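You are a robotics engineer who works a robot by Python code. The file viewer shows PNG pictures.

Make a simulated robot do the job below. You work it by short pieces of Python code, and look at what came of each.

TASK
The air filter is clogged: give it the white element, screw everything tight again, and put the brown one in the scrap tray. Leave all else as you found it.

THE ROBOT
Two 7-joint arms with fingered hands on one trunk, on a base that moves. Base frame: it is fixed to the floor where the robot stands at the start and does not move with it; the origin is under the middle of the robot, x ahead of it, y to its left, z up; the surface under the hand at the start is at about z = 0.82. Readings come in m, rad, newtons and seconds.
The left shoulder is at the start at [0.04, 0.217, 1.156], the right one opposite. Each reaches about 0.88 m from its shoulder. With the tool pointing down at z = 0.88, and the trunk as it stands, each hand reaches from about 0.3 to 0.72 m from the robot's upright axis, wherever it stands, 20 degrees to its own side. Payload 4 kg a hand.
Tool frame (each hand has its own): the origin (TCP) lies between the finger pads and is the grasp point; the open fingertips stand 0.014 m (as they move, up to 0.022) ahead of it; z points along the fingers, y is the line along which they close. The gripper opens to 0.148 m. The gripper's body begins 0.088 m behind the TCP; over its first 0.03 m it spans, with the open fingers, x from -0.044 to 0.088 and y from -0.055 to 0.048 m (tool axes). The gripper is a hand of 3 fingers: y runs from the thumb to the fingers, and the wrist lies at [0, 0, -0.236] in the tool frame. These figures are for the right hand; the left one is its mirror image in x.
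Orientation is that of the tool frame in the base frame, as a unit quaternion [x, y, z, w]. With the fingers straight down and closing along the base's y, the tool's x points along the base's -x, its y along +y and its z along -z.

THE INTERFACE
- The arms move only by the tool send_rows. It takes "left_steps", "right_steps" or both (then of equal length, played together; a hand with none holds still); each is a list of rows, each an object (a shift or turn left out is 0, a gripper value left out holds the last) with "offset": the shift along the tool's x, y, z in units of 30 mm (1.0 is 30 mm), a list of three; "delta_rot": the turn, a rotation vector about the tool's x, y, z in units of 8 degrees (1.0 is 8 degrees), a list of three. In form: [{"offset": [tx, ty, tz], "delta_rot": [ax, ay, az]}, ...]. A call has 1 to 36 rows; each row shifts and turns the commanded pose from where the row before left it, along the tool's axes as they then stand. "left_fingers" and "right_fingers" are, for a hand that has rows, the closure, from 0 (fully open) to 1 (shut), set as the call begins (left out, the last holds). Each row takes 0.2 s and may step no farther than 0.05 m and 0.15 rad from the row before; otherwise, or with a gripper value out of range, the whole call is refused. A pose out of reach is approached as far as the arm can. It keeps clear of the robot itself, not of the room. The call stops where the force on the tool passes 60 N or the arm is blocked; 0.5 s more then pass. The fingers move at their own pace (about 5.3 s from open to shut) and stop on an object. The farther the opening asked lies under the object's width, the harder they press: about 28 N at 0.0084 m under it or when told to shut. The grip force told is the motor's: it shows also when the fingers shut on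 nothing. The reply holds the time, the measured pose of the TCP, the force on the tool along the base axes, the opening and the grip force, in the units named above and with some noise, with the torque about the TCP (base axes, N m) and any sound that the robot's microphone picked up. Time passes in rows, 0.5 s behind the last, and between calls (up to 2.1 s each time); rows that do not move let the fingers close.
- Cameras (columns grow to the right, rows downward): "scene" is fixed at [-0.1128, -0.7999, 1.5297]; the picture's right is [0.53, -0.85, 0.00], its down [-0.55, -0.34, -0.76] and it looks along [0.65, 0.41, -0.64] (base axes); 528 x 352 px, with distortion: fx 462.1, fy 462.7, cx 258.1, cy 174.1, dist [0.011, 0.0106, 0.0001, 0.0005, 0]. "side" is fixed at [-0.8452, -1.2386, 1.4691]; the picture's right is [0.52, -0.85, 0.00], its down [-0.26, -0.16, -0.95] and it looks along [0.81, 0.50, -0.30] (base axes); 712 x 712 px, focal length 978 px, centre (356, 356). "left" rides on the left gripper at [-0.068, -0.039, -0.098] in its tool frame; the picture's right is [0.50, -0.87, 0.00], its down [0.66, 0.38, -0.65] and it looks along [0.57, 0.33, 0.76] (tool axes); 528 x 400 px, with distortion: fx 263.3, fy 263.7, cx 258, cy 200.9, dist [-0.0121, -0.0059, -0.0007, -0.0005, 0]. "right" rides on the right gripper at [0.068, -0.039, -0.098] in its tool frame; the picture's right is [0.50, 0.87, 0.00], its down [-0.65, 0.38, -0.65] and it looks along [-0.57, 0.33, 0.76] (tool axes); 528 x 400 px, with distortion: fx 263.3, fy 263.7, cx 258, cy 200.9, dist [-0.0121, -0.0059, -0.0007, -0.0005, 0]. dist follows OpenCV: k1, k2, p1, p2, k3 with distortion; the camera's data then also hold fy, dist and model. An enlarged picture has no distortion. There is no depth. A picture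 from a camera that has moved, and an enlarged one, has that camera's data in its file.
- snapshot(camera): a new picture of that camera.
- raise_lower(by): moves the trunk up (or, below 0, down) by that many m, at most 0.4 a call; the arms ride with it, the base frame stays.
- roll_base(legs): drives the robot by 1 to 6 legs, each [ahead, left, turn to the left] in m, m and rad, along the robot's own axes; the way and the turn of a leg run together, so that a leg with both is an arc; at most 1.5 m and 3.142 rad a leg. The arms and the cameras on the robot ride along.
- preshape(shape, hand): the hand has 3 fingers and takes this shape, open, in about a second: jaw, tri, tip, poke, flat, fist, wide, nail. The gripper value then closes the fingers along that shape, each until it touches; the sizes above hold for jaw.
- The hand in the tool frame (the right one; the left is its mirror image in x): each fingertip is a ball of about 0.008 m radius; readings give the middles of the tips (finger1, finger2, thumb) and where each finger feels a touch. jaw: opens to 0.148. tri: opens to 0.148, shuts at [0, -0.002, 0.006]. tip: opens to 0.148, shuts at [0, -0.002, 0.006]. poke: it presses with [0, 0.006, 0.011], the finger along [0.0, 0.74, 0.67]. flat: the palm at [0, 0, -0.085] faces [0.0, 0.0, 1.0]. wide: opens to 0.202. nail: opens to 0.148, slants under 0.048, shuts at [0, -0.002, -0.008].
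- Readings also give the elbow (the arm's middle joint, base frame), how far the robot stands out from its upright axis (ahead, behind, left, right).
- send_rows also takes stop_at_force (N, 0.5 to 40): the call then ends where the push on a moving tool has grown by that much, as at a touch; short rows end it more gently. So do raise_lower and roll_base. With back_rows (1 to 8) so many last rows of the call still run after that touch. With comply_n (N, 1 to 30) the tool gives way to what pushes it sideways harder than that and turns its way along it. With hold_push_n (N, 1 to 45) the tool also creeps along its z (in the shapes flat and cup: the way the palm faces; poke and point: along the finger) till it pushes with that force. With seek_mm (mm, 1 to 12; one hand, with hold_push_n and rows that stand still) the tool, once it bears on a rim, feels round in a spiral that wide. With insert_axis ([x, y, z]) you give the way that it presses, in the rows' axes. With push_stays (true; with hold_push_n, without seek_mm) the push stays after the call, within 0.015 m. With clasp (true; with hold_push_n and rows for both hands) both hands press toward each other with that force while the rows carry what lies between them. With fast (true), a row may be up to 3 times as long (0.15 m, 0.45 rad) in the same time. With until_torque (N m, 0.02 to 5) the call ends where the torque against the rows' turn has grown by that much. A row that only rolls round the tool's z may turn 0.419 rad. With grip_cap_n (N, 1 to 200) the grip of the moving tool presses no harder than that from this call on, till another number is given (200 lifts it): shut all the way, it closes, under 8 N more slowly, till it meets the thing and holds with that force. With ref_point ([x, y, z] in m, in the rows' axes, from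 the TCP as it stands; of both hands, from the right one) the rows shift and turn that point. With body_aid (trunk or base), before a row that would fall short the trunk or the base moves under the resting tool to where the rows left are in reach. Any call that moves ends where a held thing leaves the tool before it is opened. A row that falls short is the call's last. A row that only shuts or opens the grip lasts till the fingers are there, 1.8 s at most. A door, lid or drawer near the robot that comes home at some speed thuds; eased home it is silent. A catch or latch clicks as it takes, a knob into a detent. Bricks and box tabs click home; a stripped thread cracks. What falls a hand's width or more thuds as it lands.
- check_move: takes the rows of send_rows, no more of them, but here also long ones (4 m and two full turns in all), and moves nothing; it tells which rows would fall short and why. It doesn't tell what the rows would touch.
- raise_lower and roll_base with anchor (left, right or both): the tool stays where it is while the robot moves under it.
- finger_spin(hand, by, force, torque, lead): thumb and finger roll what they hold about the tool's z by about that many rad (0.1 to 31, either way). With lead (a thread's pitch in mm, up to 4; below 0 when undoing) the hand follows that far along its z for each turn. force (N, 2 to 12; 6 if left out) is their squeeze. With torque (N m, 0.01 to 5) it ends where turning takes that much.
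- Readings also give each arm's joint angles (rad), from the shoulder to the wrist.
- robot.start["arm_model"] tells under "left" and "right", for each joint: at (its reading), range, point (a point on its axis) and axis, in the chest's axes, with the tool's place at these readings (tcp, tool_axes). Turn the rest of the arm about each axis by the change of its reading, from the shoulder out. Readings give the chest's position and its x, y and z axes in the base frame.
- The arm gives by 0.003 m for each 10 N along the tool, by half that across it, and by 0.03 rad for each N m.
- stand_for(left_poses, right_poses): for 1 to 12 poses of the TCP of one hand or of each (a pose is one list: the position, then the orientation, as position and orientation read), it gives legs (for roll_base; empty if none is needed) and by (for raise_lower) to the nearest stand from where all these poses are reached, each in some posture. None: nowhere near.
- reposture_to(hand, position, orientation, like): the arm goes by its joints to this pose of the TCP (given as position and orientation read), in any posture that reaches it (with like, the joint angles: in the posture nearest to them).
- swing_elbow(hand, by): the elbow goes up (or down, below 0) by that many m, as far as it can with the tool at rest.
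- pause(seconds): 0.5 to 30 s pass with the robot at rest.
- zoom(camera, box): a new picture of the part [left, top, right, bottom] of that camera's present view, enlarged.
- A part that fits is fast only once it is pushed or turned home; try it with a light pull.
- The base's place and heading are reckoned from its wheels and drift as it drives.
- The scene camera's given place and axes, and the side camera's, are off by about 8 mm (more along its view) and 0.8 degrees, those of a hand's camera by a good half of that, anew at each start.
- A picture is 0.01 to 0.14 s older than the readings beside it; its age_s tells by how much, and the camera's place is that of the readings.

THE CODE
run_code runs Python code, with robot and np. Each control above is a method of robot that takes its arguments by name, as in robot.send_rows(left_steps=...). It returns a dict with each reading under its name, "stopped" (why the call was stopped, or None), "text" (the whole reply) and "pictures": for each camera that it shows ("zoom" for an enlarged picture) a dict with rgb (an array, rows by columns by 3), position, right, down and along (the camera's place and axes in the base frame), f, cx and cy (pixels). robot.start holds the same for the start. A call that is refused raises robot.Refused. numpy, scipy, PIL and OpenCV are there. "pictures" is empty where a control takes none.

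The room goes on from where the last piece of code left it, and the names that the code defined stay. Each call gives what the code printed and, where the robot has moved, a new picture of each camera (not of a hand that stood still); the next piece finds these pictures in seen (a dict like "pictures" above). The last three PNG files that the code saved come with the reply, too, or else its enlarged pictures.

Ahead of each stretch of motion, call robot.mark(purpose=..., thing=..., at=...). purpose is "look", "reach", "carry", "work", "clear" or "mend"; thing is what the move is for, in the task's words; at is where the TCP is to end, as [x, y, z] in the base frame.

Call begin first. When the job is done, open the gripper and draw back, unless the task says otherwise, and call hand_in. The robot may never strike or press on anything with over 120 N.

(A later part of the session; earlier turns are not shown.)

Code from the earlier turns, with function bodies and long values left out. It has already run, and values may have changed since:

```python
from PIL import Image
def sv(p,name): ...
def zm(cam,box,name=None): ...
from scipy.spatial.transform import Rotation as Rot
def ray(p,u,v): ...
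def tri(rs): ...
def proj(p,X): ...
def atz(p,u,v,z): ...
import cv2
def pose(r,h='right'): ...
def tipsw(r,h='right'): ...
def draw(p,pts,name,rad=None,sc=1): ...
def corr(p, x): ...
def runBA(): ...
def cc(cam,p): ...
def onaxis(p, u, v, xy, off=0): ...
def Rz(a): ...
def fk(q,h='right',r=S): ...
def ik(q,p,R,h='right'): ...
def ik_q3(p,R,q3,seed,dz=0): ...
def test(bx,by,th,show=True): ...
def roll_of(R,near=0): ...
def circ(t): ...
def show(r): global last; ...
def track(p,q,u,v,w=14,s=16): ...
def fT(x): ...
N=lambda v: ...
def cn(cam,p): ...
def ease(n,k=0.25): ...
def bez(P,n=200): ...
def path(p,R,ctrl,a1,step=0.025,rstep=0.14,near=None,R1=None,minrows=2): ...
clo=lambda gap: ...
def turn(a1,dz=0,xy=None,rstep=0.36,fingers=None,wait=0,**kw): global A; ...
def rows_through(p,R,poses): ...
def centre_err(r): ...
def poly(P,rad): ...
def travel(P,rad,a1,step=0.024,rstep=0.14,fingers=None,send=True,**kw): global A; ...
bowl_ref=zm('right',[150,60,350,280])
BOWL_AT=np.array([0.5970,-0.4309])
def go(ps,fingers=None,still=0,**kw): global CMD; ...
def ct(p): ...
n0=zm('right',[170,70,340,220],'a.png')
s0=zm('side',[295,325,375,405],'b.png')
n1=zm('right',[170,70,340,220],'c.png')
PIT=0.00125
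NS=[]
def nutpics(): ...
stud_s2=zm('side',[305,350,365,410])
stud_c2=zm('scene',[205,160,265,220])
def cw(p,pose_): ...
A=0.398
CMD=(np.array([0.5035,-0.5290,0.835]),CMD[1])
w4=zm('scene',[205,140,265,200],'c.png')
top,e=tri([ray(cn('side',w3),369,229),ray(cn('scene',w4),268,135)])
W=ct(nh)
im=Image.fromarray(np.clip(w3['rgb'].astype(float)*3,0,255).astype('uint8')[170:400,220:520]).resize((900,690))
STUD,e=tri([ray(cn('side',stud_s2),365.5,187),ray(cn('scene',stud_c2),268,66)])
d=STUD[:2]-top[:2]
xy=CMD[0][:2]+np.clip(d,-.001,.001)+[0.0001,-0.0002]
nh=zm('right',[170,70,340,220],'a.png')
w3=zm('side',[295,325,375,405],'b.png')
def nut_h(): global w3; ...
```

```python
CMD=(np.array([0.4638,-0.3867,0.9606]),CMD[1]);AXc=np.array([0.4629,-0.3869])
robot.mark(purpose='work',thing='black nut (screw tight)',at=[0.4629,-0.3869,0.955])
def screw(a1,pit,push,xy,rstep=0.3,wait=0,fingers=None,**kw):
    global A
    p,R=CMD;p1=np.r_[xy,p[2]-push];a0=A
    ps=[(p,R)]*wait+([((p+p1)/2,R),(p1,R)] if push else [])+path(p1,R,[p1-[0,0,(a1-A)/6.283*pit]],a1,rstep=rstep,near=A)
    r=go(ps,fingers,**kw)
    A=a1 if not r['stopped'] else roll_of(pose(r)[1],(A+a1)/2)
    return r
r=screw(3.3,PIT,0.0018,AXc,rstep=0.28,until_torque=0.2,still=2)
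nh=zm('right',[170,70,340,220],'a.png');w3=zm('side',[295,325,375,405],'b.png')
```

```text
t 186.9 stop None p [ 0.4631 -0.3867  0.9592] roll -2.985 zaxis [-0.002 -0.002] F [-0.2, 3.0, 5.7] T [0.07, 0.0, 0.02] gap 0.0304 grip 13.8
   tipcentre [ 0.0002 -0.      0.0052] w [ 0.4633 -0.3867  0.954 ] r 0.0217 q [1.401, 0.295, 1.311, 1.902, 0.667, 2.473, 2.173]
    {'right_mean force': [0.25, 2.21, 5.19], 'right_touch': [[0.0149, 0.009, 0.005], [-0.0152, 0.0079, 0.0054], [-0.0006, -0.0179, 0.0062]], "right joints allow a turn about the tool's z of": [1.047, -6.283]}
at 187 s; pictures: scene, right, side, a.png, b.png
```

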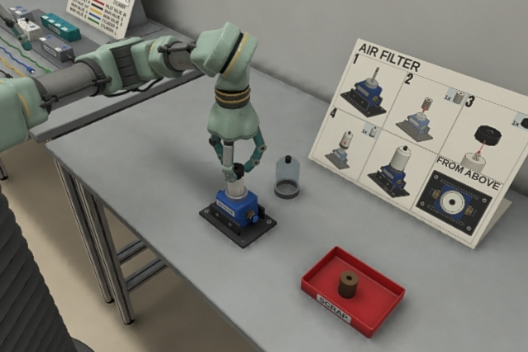

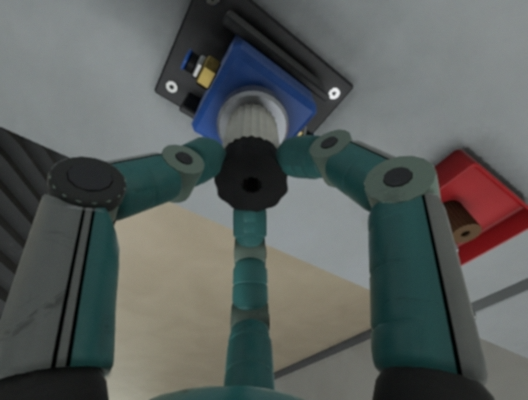

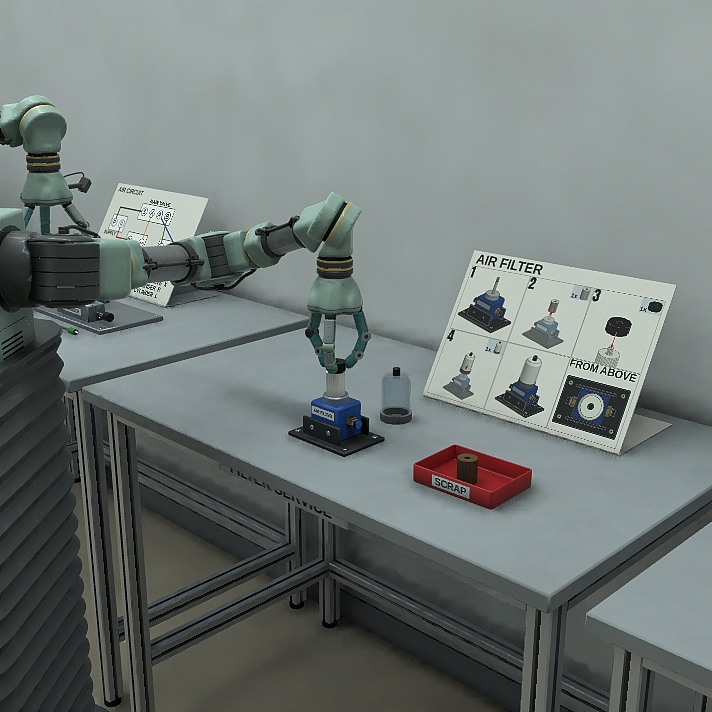

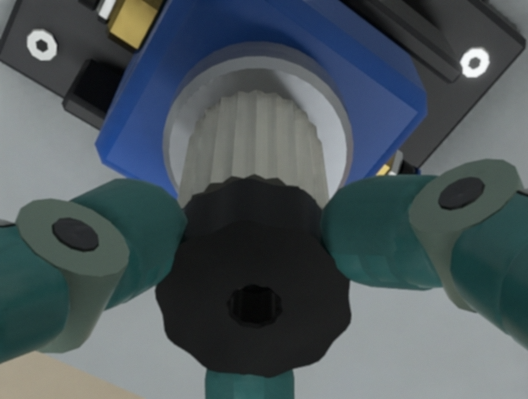

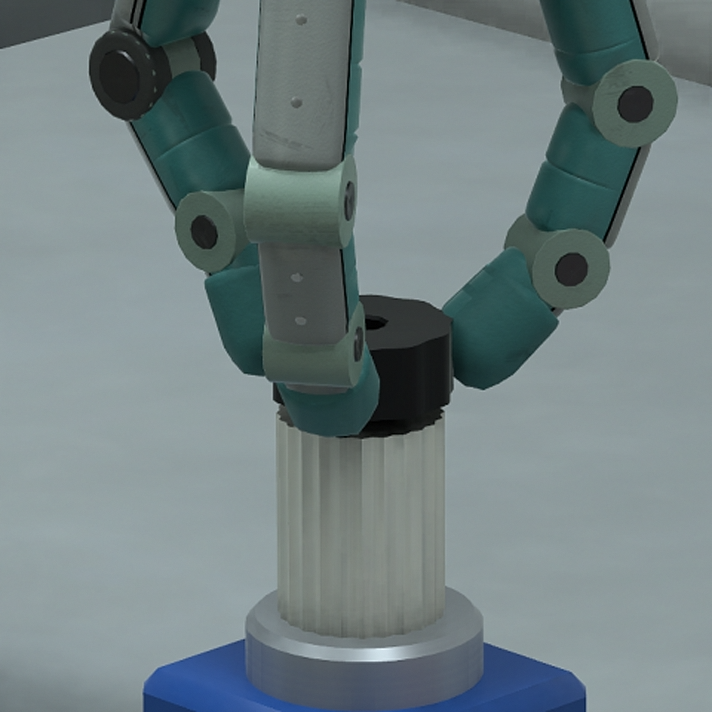

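```python
push=0.0018
for i in range(3):
    r=turn(-1.7,push,CMD[0][:2]+0.4*centre_err(last),fingers=clo(0.046),wait=2,rstep=0.4);push=0
    print('nut u, mm above seat',nut_h())
    r=screw(3.55,PIT,0,CMD[0][:2],rstep=0.36,wait=3,fingers=1.0,until_torque=0.2,still=2)
    if r['stopped']:break
if not r['stopped']:
    r=turn(-1.7,0,CMD[0][:2]+0.4*centre_err(last),fingers=clo(0.046),wait=2,rstep=0.4)
    print('nut u, mm above seat',nut_h())
nh=zm('right',[170,70,340,220],'a.png');print(CMD[0])
```

```text
t 193.2 stop None p [ 0.4626 -0.3868  0.9594] roll -1.702 zaxis [-0.003 -0.003] F [-0.2, 0.7, -0.3] T [-0.01, 0.02, 0.02] gap 0.0464 grip 0.0
   tipcentre [ 0.0002 -0.0002  0.0058] w [ 0.4628 -0.387   0.9536] r 0.0311 q [2.36, 0.367, 1.986, 1.908, 0.637, 0.913, -1.751]
    {"right joints allow a turn about the tool's z of": [6.109, -2.618]}
nut u, mm above seat (360.9, 4.07)
t 199.4 stop None p [ 0.461  -0.3867  0.9587] roll -2.729 zaxis [-0.002  0.   ] F [0.3, 0.7, 0.2] T [0.02, 0.07, 0.0] gap 0.0327 grip 9.7
   tipcentre [0.0008 0.0007 0.0046] w [ 0.4614 -0.3877  0.9541] r 0.0228 q [1.382, 0.298, 1.299, 1.906, 0.642, 2.519, 2.391]
    {'right_mean force': [-0.57, 0.99, -0.19], 'right_touch': [[0.0147, 0.0097, 0.0048], [-0.0144, 0.0085, 0.0056], [0.0007, -0.0171, 0.0046]], "right joints allow a turn about the tool's z of": [0.873, -6.283]}
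t 204.7 stop None p [ 0.4627 -0.3862  0.9582] roll -1.701 zaxis [-0.004 -0.002] F [0.3, -0.1, 0.7] T [-0.03, 0.0, 0.04] gap 0.0473 grip 0.0
   tipcentre [-0.0011 -0.0004  0.0057] w [ 0.4629 -0.3851  0.9525] r 0.0310 q [2.393, 0.386, 2.014, 1.904, 0.59, 0.869, -1.686]
    {"right joints allow a turn about the tool's z of": [6.109, -2.618]}
nut u, mm above seat (360.7, 2.99)
t 210.6 stop None p [ 0.4635 -0.3872  0.9566] roll -2.737 zaxis [-0.008  0.002] F [-0.7, -0.3, 0.1] T [0.0, 0.0, 0.03] gap 0.0315 grip 10.1
   tipcentre [ 0.0001 -0.0001  0.0052] w [ 0.4636 -0.3872  0.9514] r 0.0223 q [1.381, 0.297, 1.3, 1.904, 0.644, 2.517, 2.389]
    {'right_mean force': [-0.99, -1.06, 0.17], 'right_touch': [[0.0154, 0.0093, 0.0051], [-0.0152, 0.0084, 0.0062], [0.0008, -0.0174, 0.0049]], "right joints allow a turn about the tool's z of": [0.873, -6.283]}
t 215.8 stop None p [ 0.4622 -0.3867  0.9575] roll -1.697 zaxis [-0.002  0.001] F [0.8, 0.3, 0.9] T [0.02, 0.0, -0.01] gap 0.0458 grip 0.0
   tipcentre [-0.0002  0.0006  0.0059] w [ 0.4616 -0.3865  0.9516] r 0.0307 q [2.389, 0.387, 2.014, 1.904, 0.6, 0.869, -1.691]
    {"right joints allow a turn about the tool's z of": [6.109, -2.618]}
nut u, mm above seat (361.0, 1.95)
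t 221.8 stop None p [ 0.4629 -0.3866  0.9556] roll -2.735 zaxis [-0.005 -0.003] F [1.2, -0.9, -0.5] T [-0.02, 0.04, -0.01] gap 0.0304 grip 11.9
   tipcentre [-0.0008  0.0003  0.0057] w [ 0.462  -0.3865  0.9499] r 0.0224 q [1.382, 0.295, 1.307, 1.906, 0.661, 2.498, 2.405]
    {'right_mean force': [0.63, -0.8, 0.1], 'right_touch': [[0.0151, 0.0093, 0.0044], [-0.015, 0.0087, 0.0061], [0.0011, -0.0175, 0.0041]], "right joints allow a turn about the tool's z of": [0.873, -6.283]}
t 227.4 stop None p [ 0.463  -0.3864  0.956 ] roll -1.702 zaxis [ 0.003 -0.003] F [0.1, 0.2, 0.1] T [0.03, 0.02, 0.05] gap 0.0457 grip 0.1
   tipcentre [-0.0002  0.      0.0066] w [ 0.463  -0.3862  0.9494] r 0.0308 q [2.381, 0.382, 2.009, 1.911, 0.625, 0.873, -1.717]
    {"right joints allow a turn about the tool's z of": [6.109, -2.618]}
nut u, mm above seat (360.8, 0.87)
[ 0.4628 -0.387   0.9565]
at 227 s; pictures: scene, right, side, b.png, a.png
```

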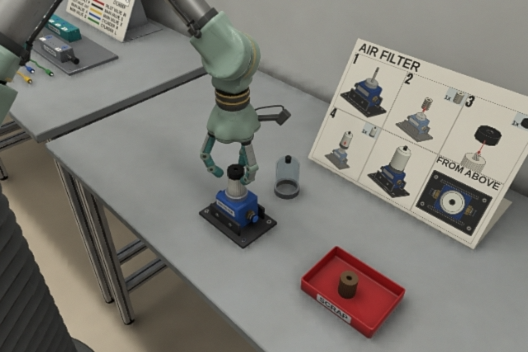

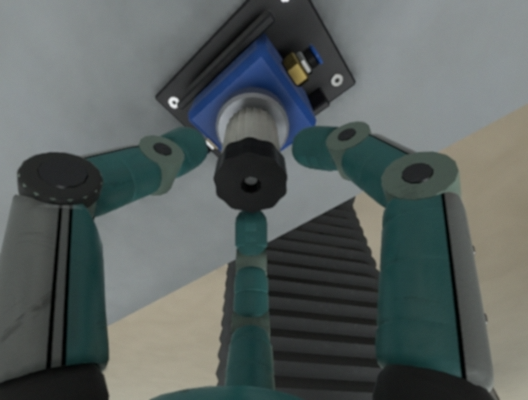

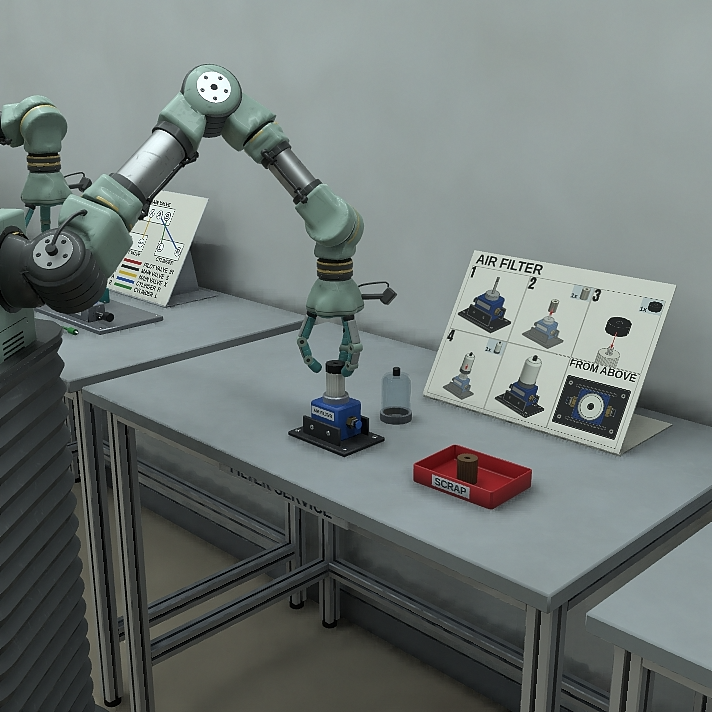

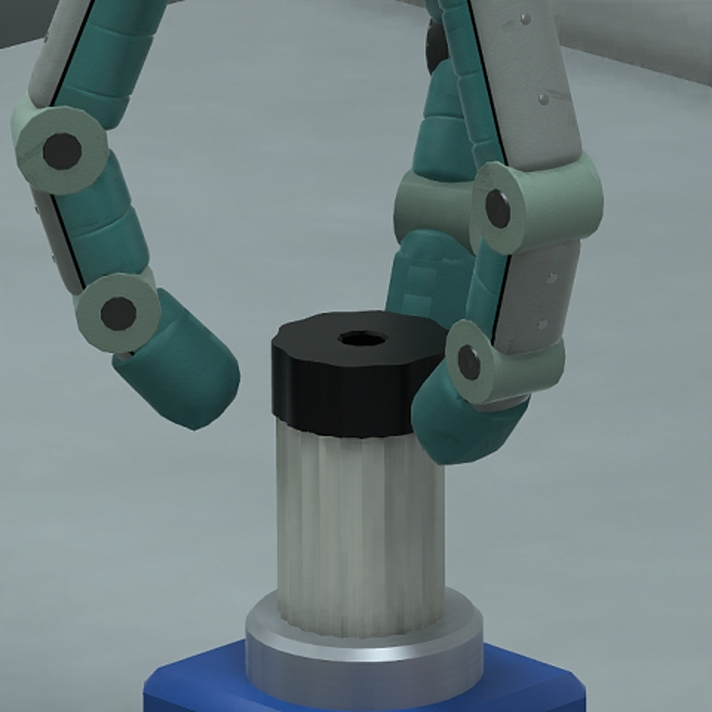

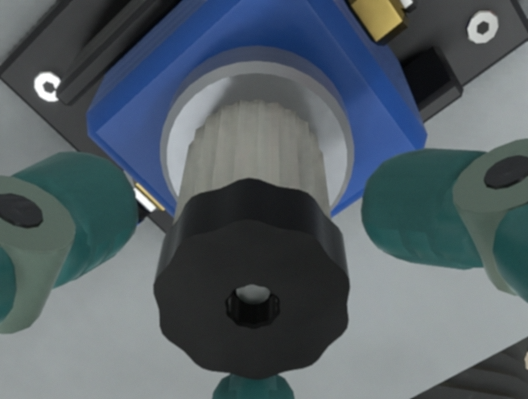

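```python
r=screw(2.2,PIT,0,CMD[0][:2],rstep=0.3,wait=3,fingers=1.0,until_torque=0.15,grip_cap_n=22)
if not r['stopped']:
    p_=CMD[0].copy();a0=A
    r=go([(p_-[0,0,x/6.283*PIT],Rz(a0+x)) for x in np.arange(0.05,1.11,0.05)],until_torque=0.15);A=roll_of(CMD[1],a0+.5)
print(A,r['text'])
nh=zm('right',[170,70,340,220],'a.png');w3=zm('side',[295,325,375,405],'b.png')
```

```text
t 232.8 stop None p [ 0.4617 -0.3858  0.9545] roll 2.204 zaxis [ 0.    -0.004] F [-0.7, -3.2, 0.3] T [-0.03, 0.01, 0.03] gap 0.0307 grip 21.9
   tipcentre [-0.0001  0.0006  0.0054] w [ 0.4621 -0.3862  0.9491] r 0.0213 q [1.588, 0.255, 1.454, 1.913, 0.831, 2.053, 1.344]
    {'right_touch': [[0.0144, 0.0086, 0.005], [-0.0138, 0.0079, 0.0045], [-0.0004, -0.017, 0.0049]], "right joints allow a turn about the tool's z of": [2.094, -6.283]}
t 238.7 stop stopped in row 22 (right hand): the torque grew by the amount asked; the commanded pose is now the measured one p [ 0.4614 -0.3867  0.9549] roll -3.072 zaxis [0.    0.002] F [-0.8, 0.1, -0.6] T [0.01, -0.01, 0.14] gap 0.0303 grip 22.2
   tipcentre [0.0007 0.0006 0.0047] w [ 0.4621 -0.3873  0.9502] r 0.0220 q [1.428, 0.286, 1.34, 1.911, 0.714, 2.389, 2.142]
    {'right_touch': [[0.0156, 0.0089, 0.0054], [-0.015, 0.0081, 0.0051], [0.0003, -0.0174, 0.0054]], "right joints allow a turn about the tool's z of": [1.222, -6.283], 'stopped in row 22 (right hand)': 'the torque grew by the amount asked; the commanded pose is now the measured one'}
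3.2116340054620514 clock: 238.7
left_position: [0.4, 0.2069, 1.0968]
left_orientation: [-0.215, 0.977, 0.001, -0.001]
left_ft_force: [0.3, 0.6, 0.6]
left_wrist_torque: [0.0, -0.04, -0.02]
left_finger_gap: 0.1482
left_gripper_force: 0.0
left_shape: jaw
left_fingertips: [[-0.0706, 0.0411, 0.0059], [0.071, 0.041, 0.0058], [0.0001, -0.0817, 0.0057]]
left_joint angles: [1.953, 0.169, -1.52, 1.559, -1.899, 2.077, -0.855]
left_elbow: [0.2188, 0.4185, 1.2935]
right_position: [0.4614, -0.3867, 0.9549]
right_orientation: [0.999, -0.035, 0.0, -0.001]
right_ft_force: [-0.8, 0.1, -0.6]
right_wrist_torque: [0.01, -0.01, 0.14]
right_finger_gap: 0.0303
right_gripper_force: 22.2
right_shape: jaw
right_fingertips: [[0.02, 0.0111, 0.0044], [-0.0184, 0.0114, 0.0051], [0.0004, -0.0214, 0.0047]]
right_touch: [[0.0156, 0.0089, 0.0054], [-0.015, 0.0081, 0.0051], [0.0003, -0.0174, 0.0054]]
right_joint angles: [1.428, 0.286, 1.34, 1.911, 0.714, 2.389, 2.142]
right_elbow: [0.4742, -0.1194, 1.1119]
right joints allow a turn about the tool's z of: [1.222, -6.283]
trunk travel left (down, up): [-0.325, 0.181]
robot x, y, heading: [-0.0165, 0.0376, 0.438]
stands out: [0.547, 0.276, 0.304, 0.645]
chest position: [-0.0137, 0.0368, 1.154]
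chest axes: [[0.9078, 0.4194, -0.0043], [-0.4194, 0.9078, 0.0017], [0.0046, 0.0002, 1.0]]
stopped in row 22 (right hand): the torque grew by the amount asked; the commanded pose is now the measured one
at 239 s; pictures: scene, right, side, a.png, b.png
```

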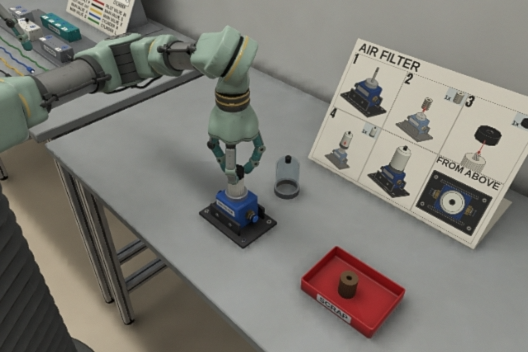

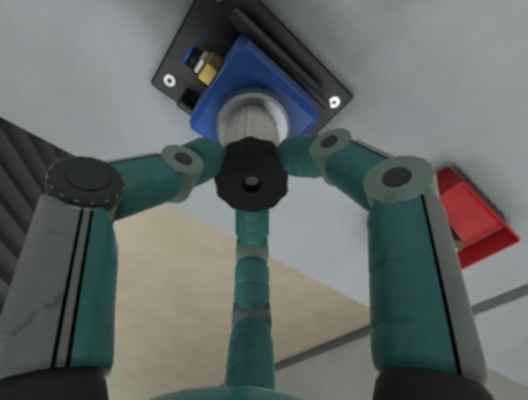

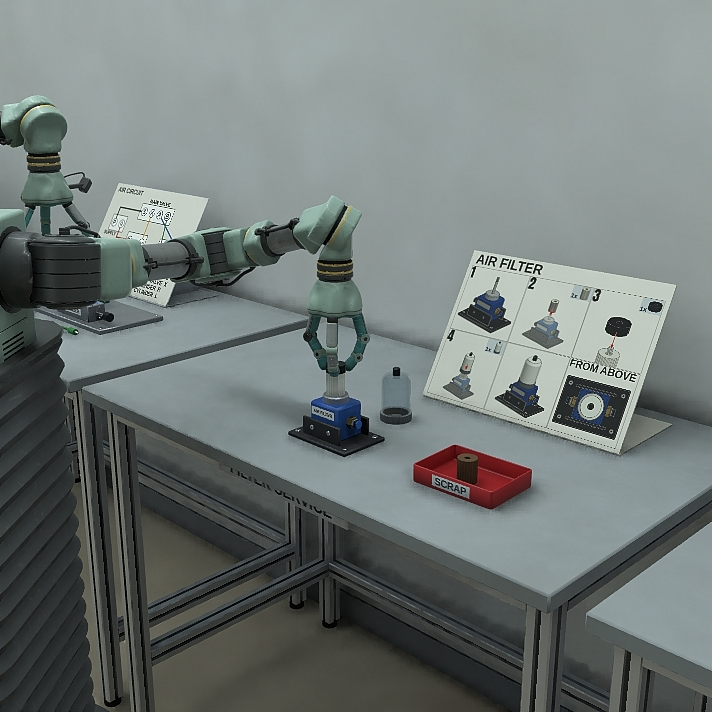

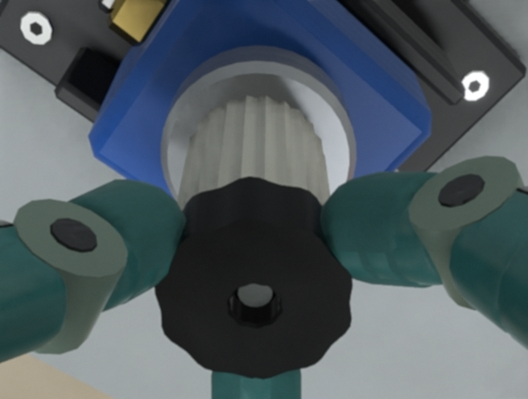

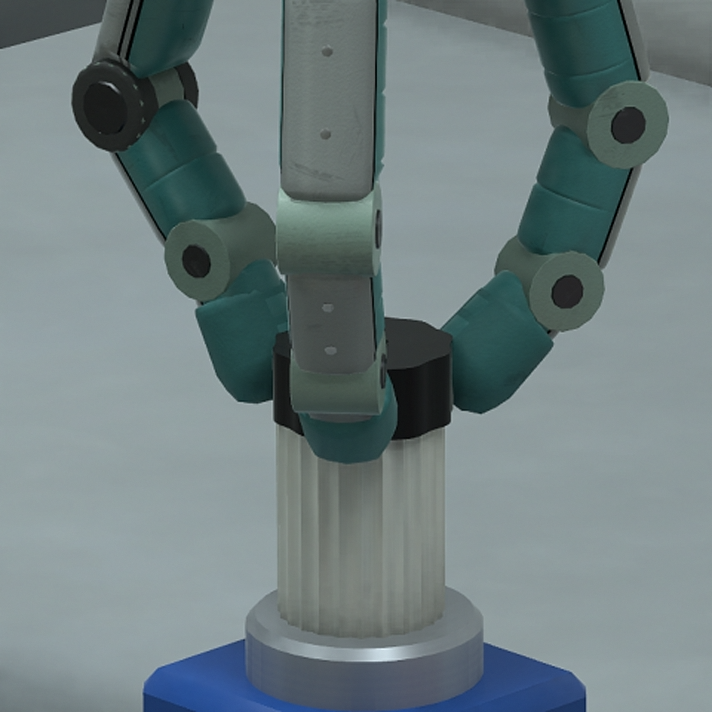

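```python
def topview(p,uv,roll,z=None,half=0.022,n=440):
    W=ct(p)
    if z is None: z=tri([ray(W,*uv),(np.zeros(3),np.array([0,0,1.]))])[0][2]
    c_=atz(W,*uv,z);g=np.linspace(-half,half,n);Xg,Yg=np.meshgrid(g,-g)
    Pw=np.c_[Xg.ravel(),Yg.ravel(),0*Xg.ravel()];Pt=Rz(roll).inv().apply(Pw)+c_
    d=Pt-W['position'];zz=d@W['along']
    mu=(W['cx']+W['f']*(d@W['right'])/zz).reshape(n,n).astype('f4');mv=(W['cy']+W['f']*(d@W['down'])/zz).reshape(n,n).astype('f4')
    return np.clip(cv2.remap(p['rgb'].astype('uint8'),mu,mv,cv2.INTER_CUBIC).astype(float)*3,0,255).astype('uint8')
ims=[np.vstack([topview(p_,uv,ro),topview(p_,uv,ro,half=0.007)]) for p_,uv,ro in((n0,(253,306),3.30),(n1,(252,308),3.187),(nh,(255,305),3.212))]
Image.fromarray(np.hstack(ims)).save('a.png')
cr=lambda p_:np.array(Image.fromarray(np.clip(p_['rgb'].astype(float)*2,0,255).astype('uint8')[305:450,370:470]).resize((500,725),Image.BICUBIC))
Image.fromarray(np.hstack([cr(s0),cr(w3)])).save('b.png')
```

```text
at 239 s; pictures: a.png, b.png
```

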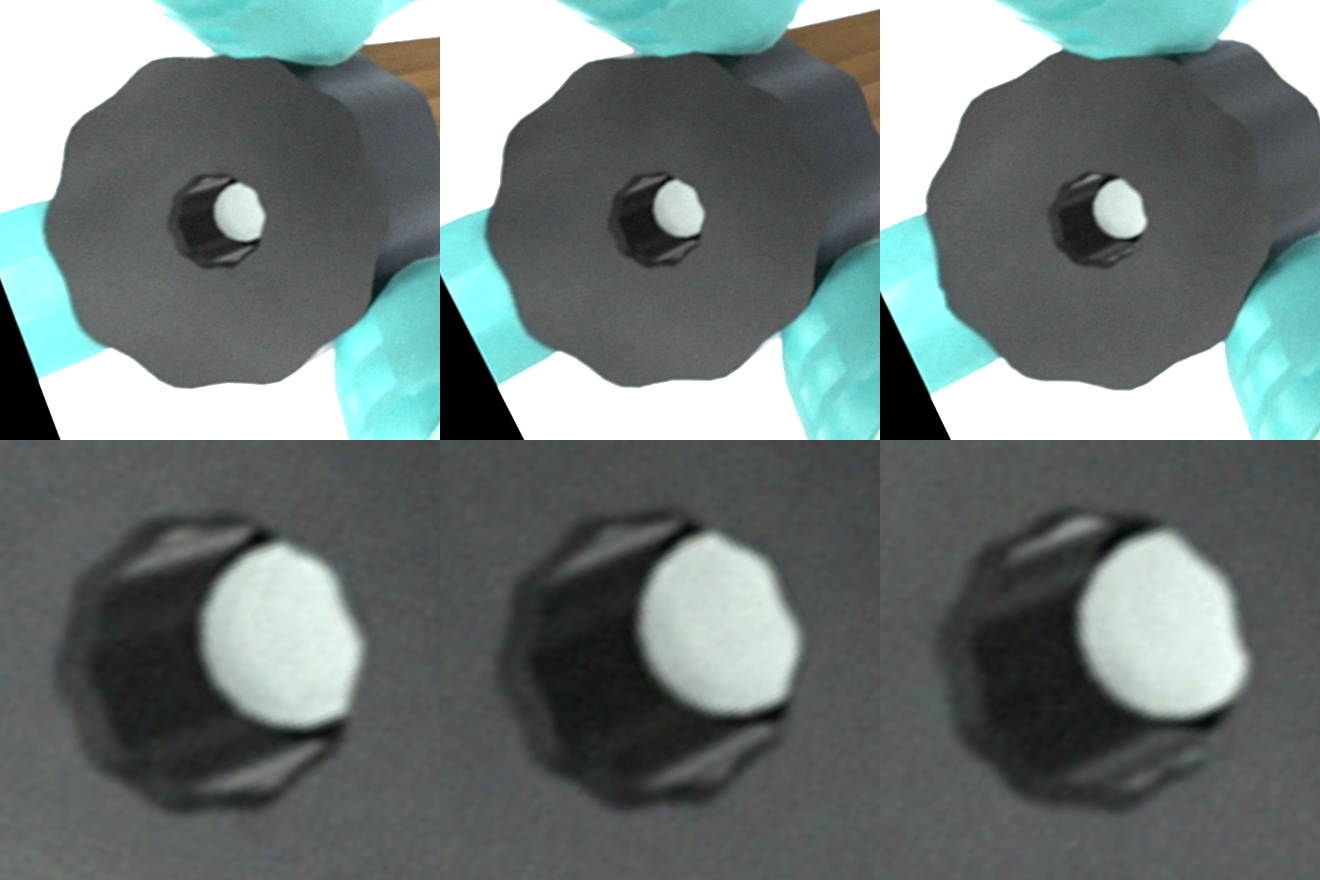

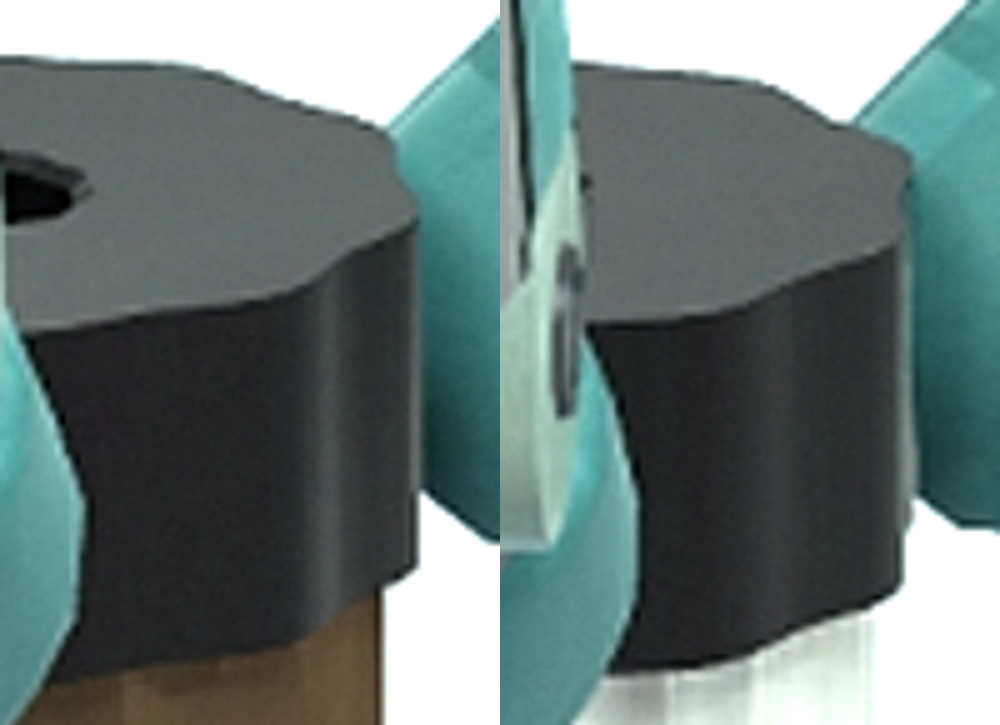

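```python
CMD=(np.array([0.4622,-0.3867,0.955]),Rz(A))
p_=CMD[0].copy();a0=A;nh0=nh
r=go([(p_,Rz(a0+x)) for x in np.arange(0.025,0.31,0.025)],until_torque=0.15);A=roll_of(CMD[1],a0+.2);print(A)
nh=zm('right',[170,70,340,220],'b.png')
Image.fromarray(np.hstack([topview(n0,(253,306),3.30),topview(nh0,(255,305),3.212),topview(nh,track(nh0,nh,255,305,30,12),roll_of(pose(r)[1],3.3))])).save('a.png')
```

```text
t 242.4 stop stopped in row 9 (right hand): the torque grew by the amount asked; the commanded pose is now the measured one p [ 0.4614 -0.3866  0.9549] roll -2.889 zaxis [-0.002  0.002] F [-1.5, -0.7, -0.5] T [0.01, -0.02, 0.3] gap 0.0301 grip 22.5
   tipcentre [0.0007 0.0006 0.0047] w [ 0.4619 -0.3873  0.9502] r 0.0220 q [1.4, 0.293, 1.321, 1.908, 0.679, 2.459, 2.276]
    {'right_touch': [[0.0158, 0.0088, 0.0051], [-0.0144, 0.0077, 0.0052], [0.0016, -0.0165, 0.005]], "right joints allow a turn about the tool's z of": [0.873, -6.283], 'stopped in row 9 (right hand)': 'the torque grew by the amount asked; the commanded pose is now the measured one'}
3.3942699392651248
at 242 s; pictures: scene, right, side, b.png, a.png
```

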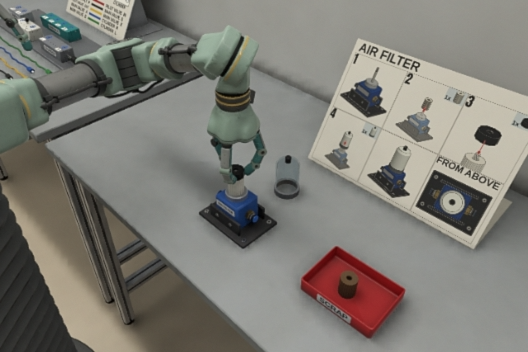

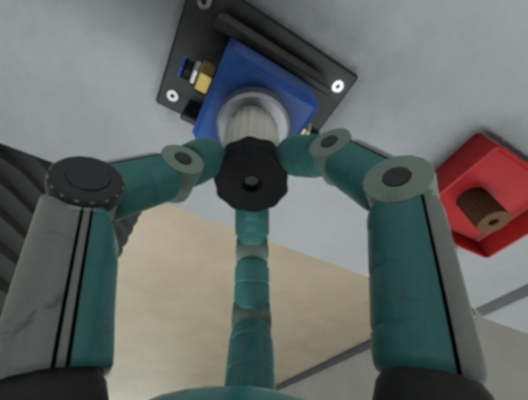

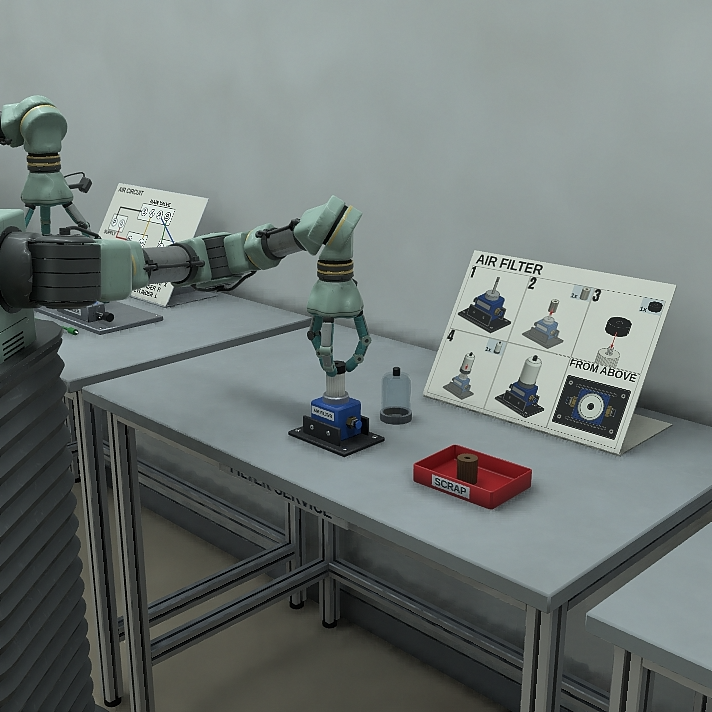

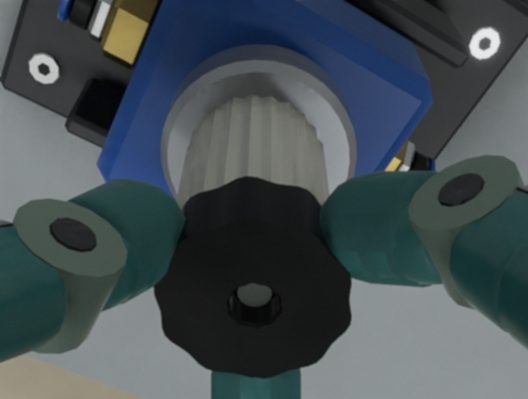

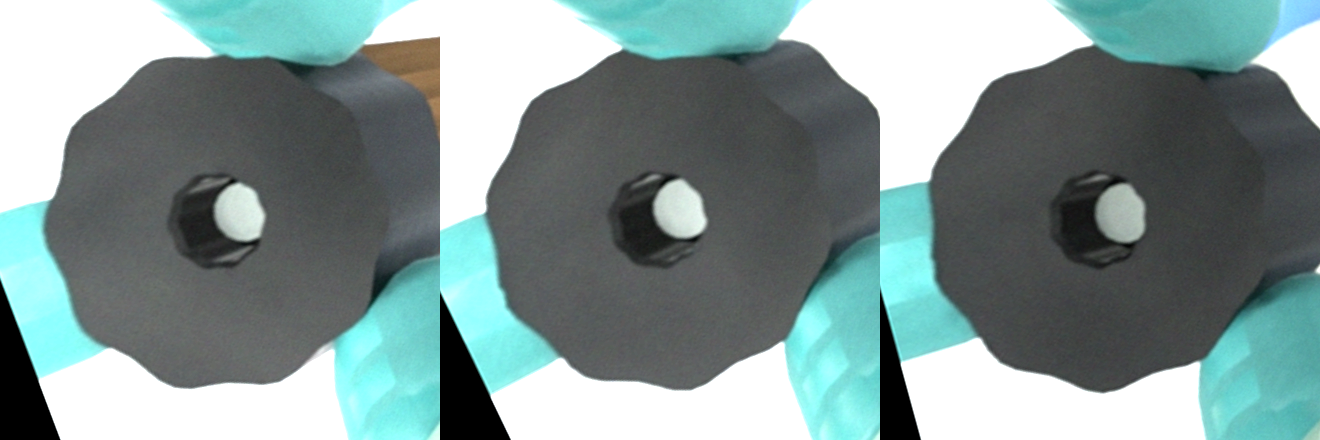

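```python
now=np.mean([zm('side',[295,325,375,405])['rgb'].astype(float) for _ in range(3)],0)
cr=lambda a_:np.array(Image.fromarray(np.clip(a_.astype(float)*3,0,255).astype('uint8')[310:370,345:405]).resize((600,600),Image.BICUBIC))
Image.fromarray(np.hstack([cr(s0['rgb']),cr(now)])).save('a.png')
def holev(im,u0,u1,v0=328,v1=356):
    g=im.astype(float).mean(2)[v0:v1,u0:u1].mean(1);bg=(g[:3].mean()+g[-3:].mean())/2
    w=np.clip(bg-g,0,None)/bg;i=w.argmax();j=i+np.argmax(w[i:]<w[i]/2)
    return v0+(w*np.arange(len(w))).sum()/w.sum(), v0+j-1+(w[j-1]-w[i]/2)/(w[j-1]-w[j])
print('start',holev(s0['rgb'],372,381),'now',holev(now,372,381),'after 9.8 rad',holev(NS[1][1]['rgb'],372,381,318,346),'after 4.9',holev(NS[0][1]['rgb'],372,381,323,351))
```

```text
start (np.float64(342.70222036397246), np.float64(348.617217630854)) now (np.float64(343.51835924578234), np.float64(349.24158841940533)) after 9.8 rad (np.float64(333.58825608624574), np.float64(338.8480198019802)) after 4.9 (np.float64(338.60375249970593), np.float64(343.8547453703704))
at 242 s; pictures: a.png
```

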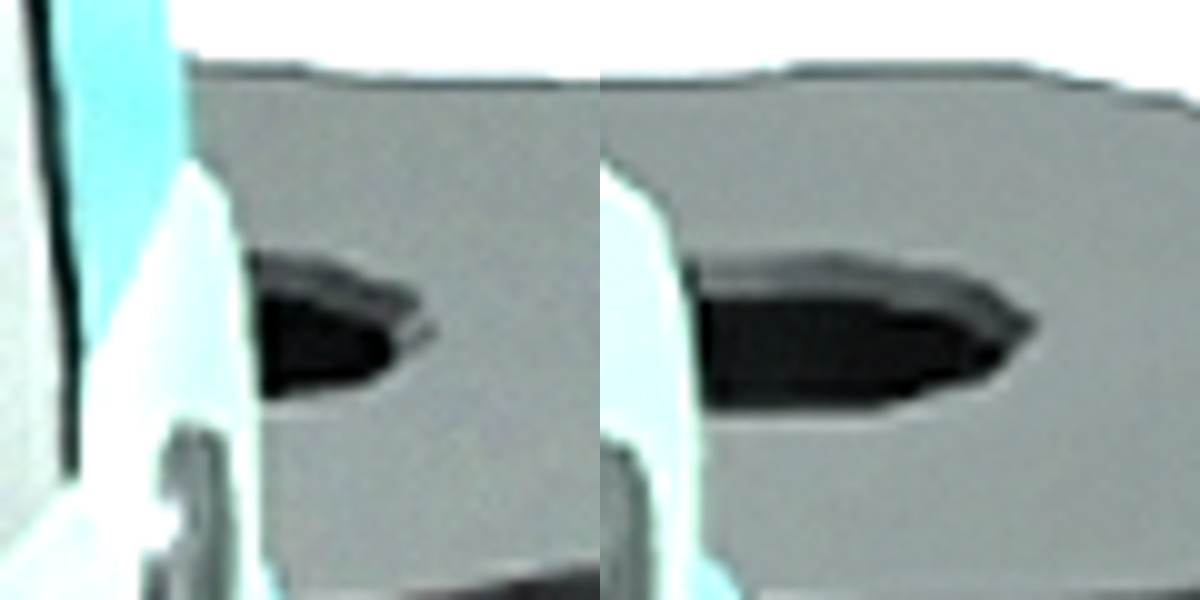

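```python
CMD=(np.array([0.4620,-0.3867,0.955]),Rz(A))
robot.mark(purpose='clear',thing='black nut',at=[0.462,-0.387,0.99])
r=go([],clo(0.046),still=1)
robot.mark(purpose='reach',thing='air filter bowl',at=[0.597,-0.431,0.876])
r=travel([[*CMD[0][:2],1.005],[*BOWL_AT,1.005],[*BOWL_AT,0.935]],[(0.028,0.04),(0.06,0.055)],0.8,fingers=clo(0.074))
w1=zm('right',[150,50,350,240]);draw(ct(w1),[[0,0,0.016]],'a.png');zm('side',[305,350,365,410],'b.png');
```

```text
t 243.7 stop None p [ 0.4615 -0.3866  0.9552] roll -2.879 zaxis [-0.006  0.003] F [-0.2, -0.5, 0.2] T [-0.01, 0.02, -0.03] gap 0.0463 grip 0.1
   tipcentre [-0.001  -0.0001  0.0058] w [ 0.4606 -0.3862  0.9494] r 0.0313 q [1.4, 0.293, 1.319, 1.906, 0.675, 2.463, 2.283]
    {'right_mean force': [-0.62, -0.11, 0.17], "right joints allow a turn about the tool's z of": [0.873, -6.283]}
25 every row is in reach
t 248.9 stop None p [ 0.5971 -0.4326  0.9354] roll 0.808 zaxis [-0.005  0.009] F [-0.9, 0.7, -0.1] T [0.01, 0.0, 0.0] gap 0.0734 grip 0.0
   tipcentre [-0.0005 -0.0003  0.0065] w [ 0.5973 -0.4331  0.9289] r 0.0445 q [1.745, 0.459, 1.693, 1.218, 0.822, 1.74, 0.623]
    {"right joints allow a turn about the tool's z of": [2.967, -4.538]}
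at 249 s; pictures: scene, right, side, a.png, b.png
```

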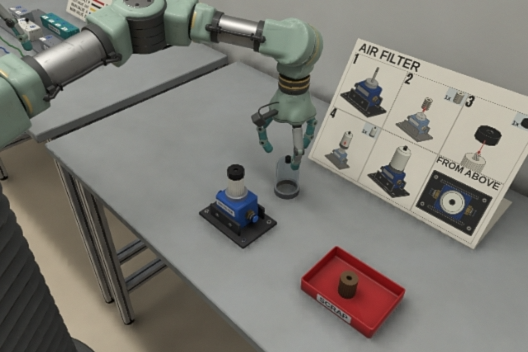

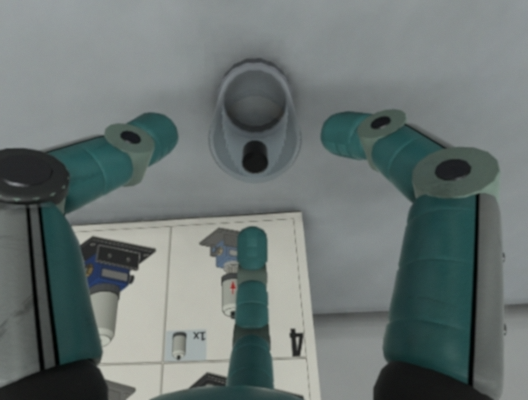

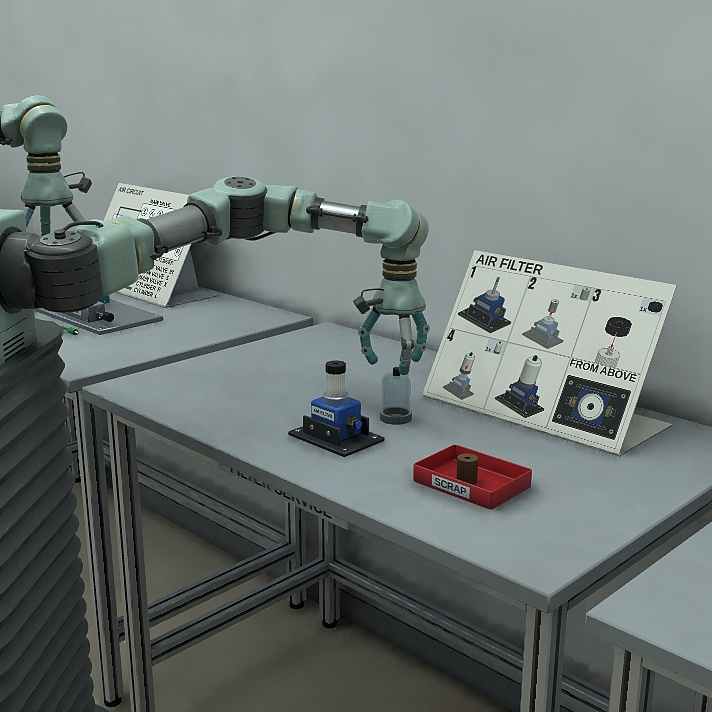

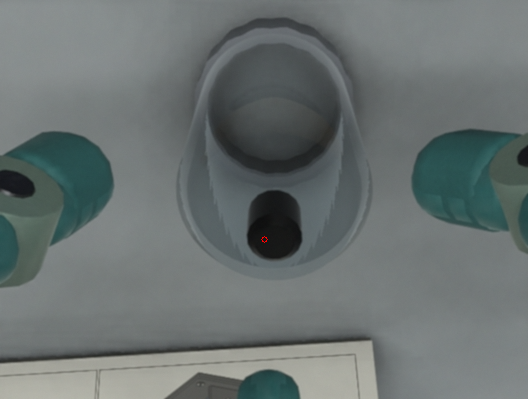

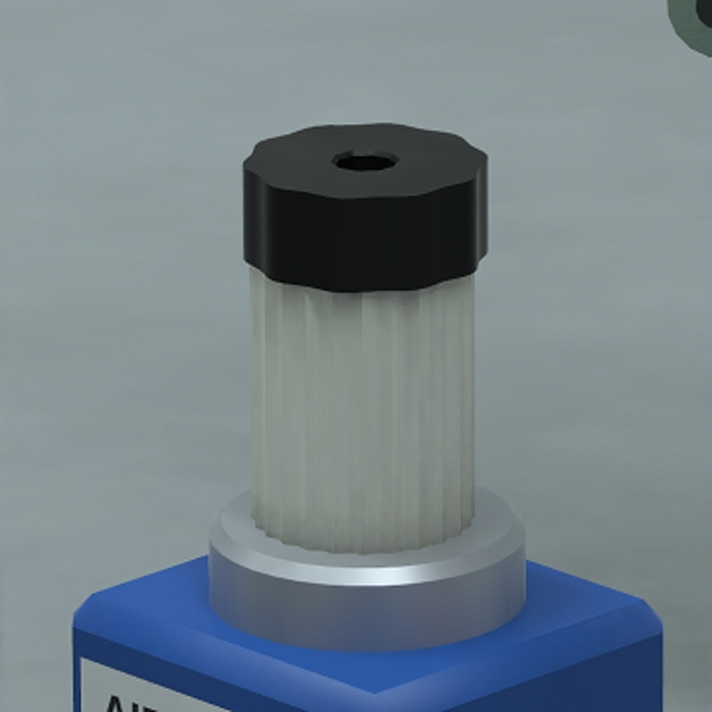

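```python
def tilted(a_,tx,ty): return Rot.from_rotvec([ty,-tx,0])*Rz(a_)
A=0.807;CMD=(np.array([0.5972,-0.4326,0.9353]),tilted(A,-0.004,0.006));print(CMD[1].apply([0,0,1]))
k=atz(cw(w1,CMD),275,238,0.9193);print(k)
BP=(k[:2]*0.7+BOWL_AT*0.3)
r=go(path(*CMD,[[*BP,0.92],[*BP,0.876]],A,step=0.016,near=A),clo(0.064))
r=go([],1.0,still=2,grip_cap_n=15)
w1=zm('right',[150,60,350,280],'a.png');sv(bowl_ref,'c.png');w3=zm('side',[340,300,470,430],'b.png')
```

```text
[-0.004  0.006 -1.   ]
[ 0.5974 -0.4298  0.9193]
t 250.5 stop None p [ 0.5957 -0.4295  0.8757] roll 0.810 zaxis [-0.003 -0.001] F [-0.5, 0.4, 0.0] T [0.01, 0.01, -0.03] gap 0.0631 grip 0.1
   tipcentre [-0.0006 -0.0009  0.006 ] w [ 0.5954 -0.4305  0.8697] r 0.0396 q [1.614, 0.452, 1.759, 1.232, 0.967, 1.662, 0.639]
    {"right joints allow a turn about the tool's z of": [2.618, -4.538]}
t 251.6 stop None p [ 0.5961 -0.4299  0.8753] roll 0.810 zaxis [-0.003 -0.001] F [-0.9, 0.8, 0.1] T [0.01, 0.02, -0.01] gap 0.048 grip 15.7
   tipcentre [-0.0004  0.0007  0.006 ] w [ 0.5969 -0.4297  0.8693] r 0.0317 q [1.614, 0.454, 1.759, 1.23, 0.967, 1.662, 0.639]
    {'right_mean force': [0.0, 0.01, 0.38], 'right_touch': [[0.0227, 0.0132, 0.0056], [-0.0241, 0.014, 0.0054], [-0.0014, -0.0257, 0.006]], "right joints allow a turn about the tool's z of": [2.618, -4.538]}
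at 252 s; pictures: scene, right, side, a.png, c.png, b.png
```

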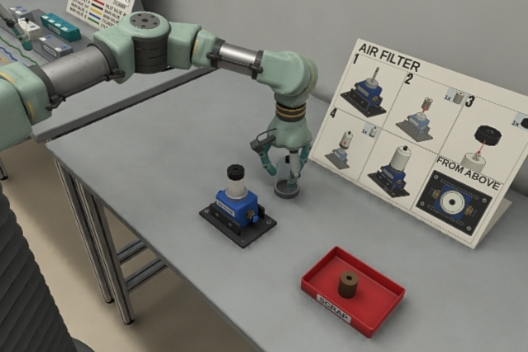

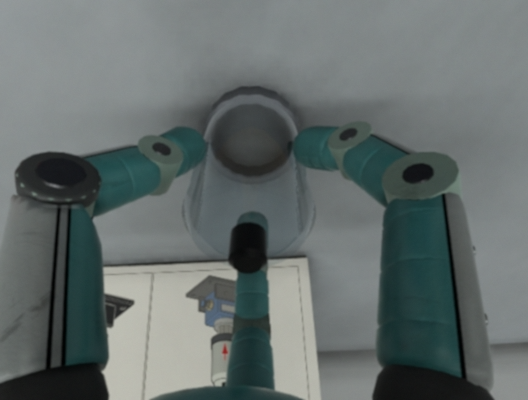

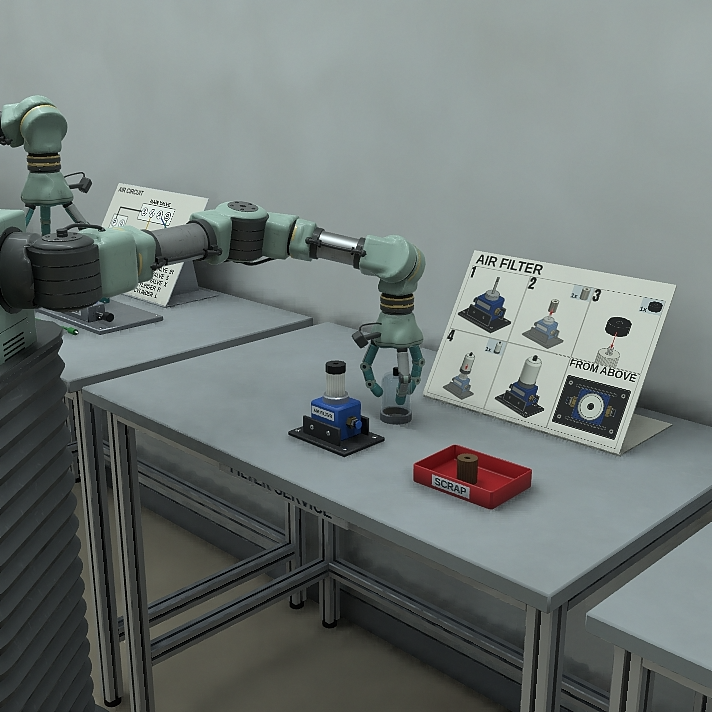

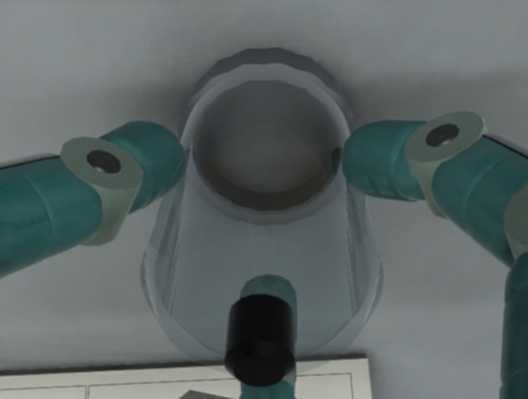

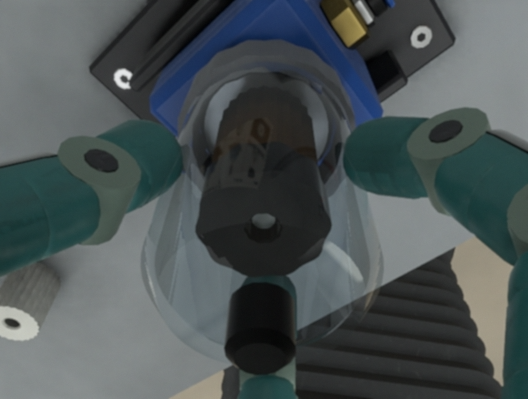

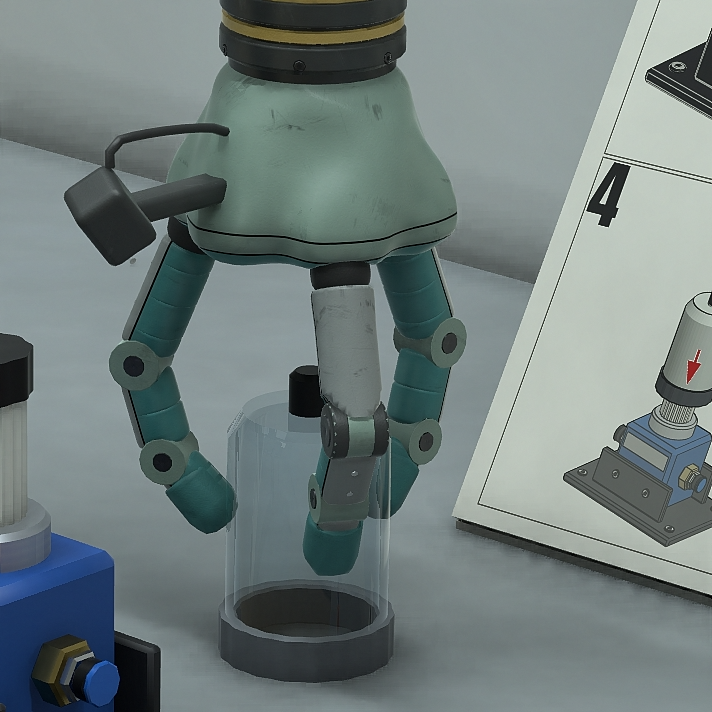

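```python
A=0.81;CMD=(np.array([0.5962,-0.4298,0.8752]),tilted(A,-0.001,0));AXc=np.array([0.4627,-0.3869])
robot.mark(purpose='carry',thing='air filter bowl',at=[0.4627,-0.3869,0.95])
r=travel([[*CMD[0][:2],1.045],[*AXc,1.045],[*AXc,1.02]],[(0.085,0.07),(0.045,0.022)],-1.7,step=0.028)
w1=zm('right',[150,60,350,280],'a.png');w3=zm('side',[280,290,400,410],'b.png');w4=zm('scene',[185,105,285,205],'c.png')
```

```text
24 every row is in reach
t 256.8 stop None p [ 0.4613 -0.3856  1.0189] roll -1.702 zaxis [ 0.    -0.003] F [-0.5, 0.4, -0.3] T [-0.01, 0.01, -0.03] gap 0.0485 grip 15.0
   tipcentre [-0.0018  0.0006  0.0061] w [ 0.4605 -0.3839  1.0128] r 0.0316 q [2.571, 0.335, 1.993, 1.869, 0.3, 0.944, -1.487]
    {'right_touch': [[0.0222, 0.0131, 0.0065], [-0.0244, 0.0137, 0.0064], [-0.0005, -0.0271, 0.0057]], "right joints allow a turn about the tool's z of": [6.109, -2.269]}
at 257 s; pictures: scene, right, side, a.png, b.png, c.png
```

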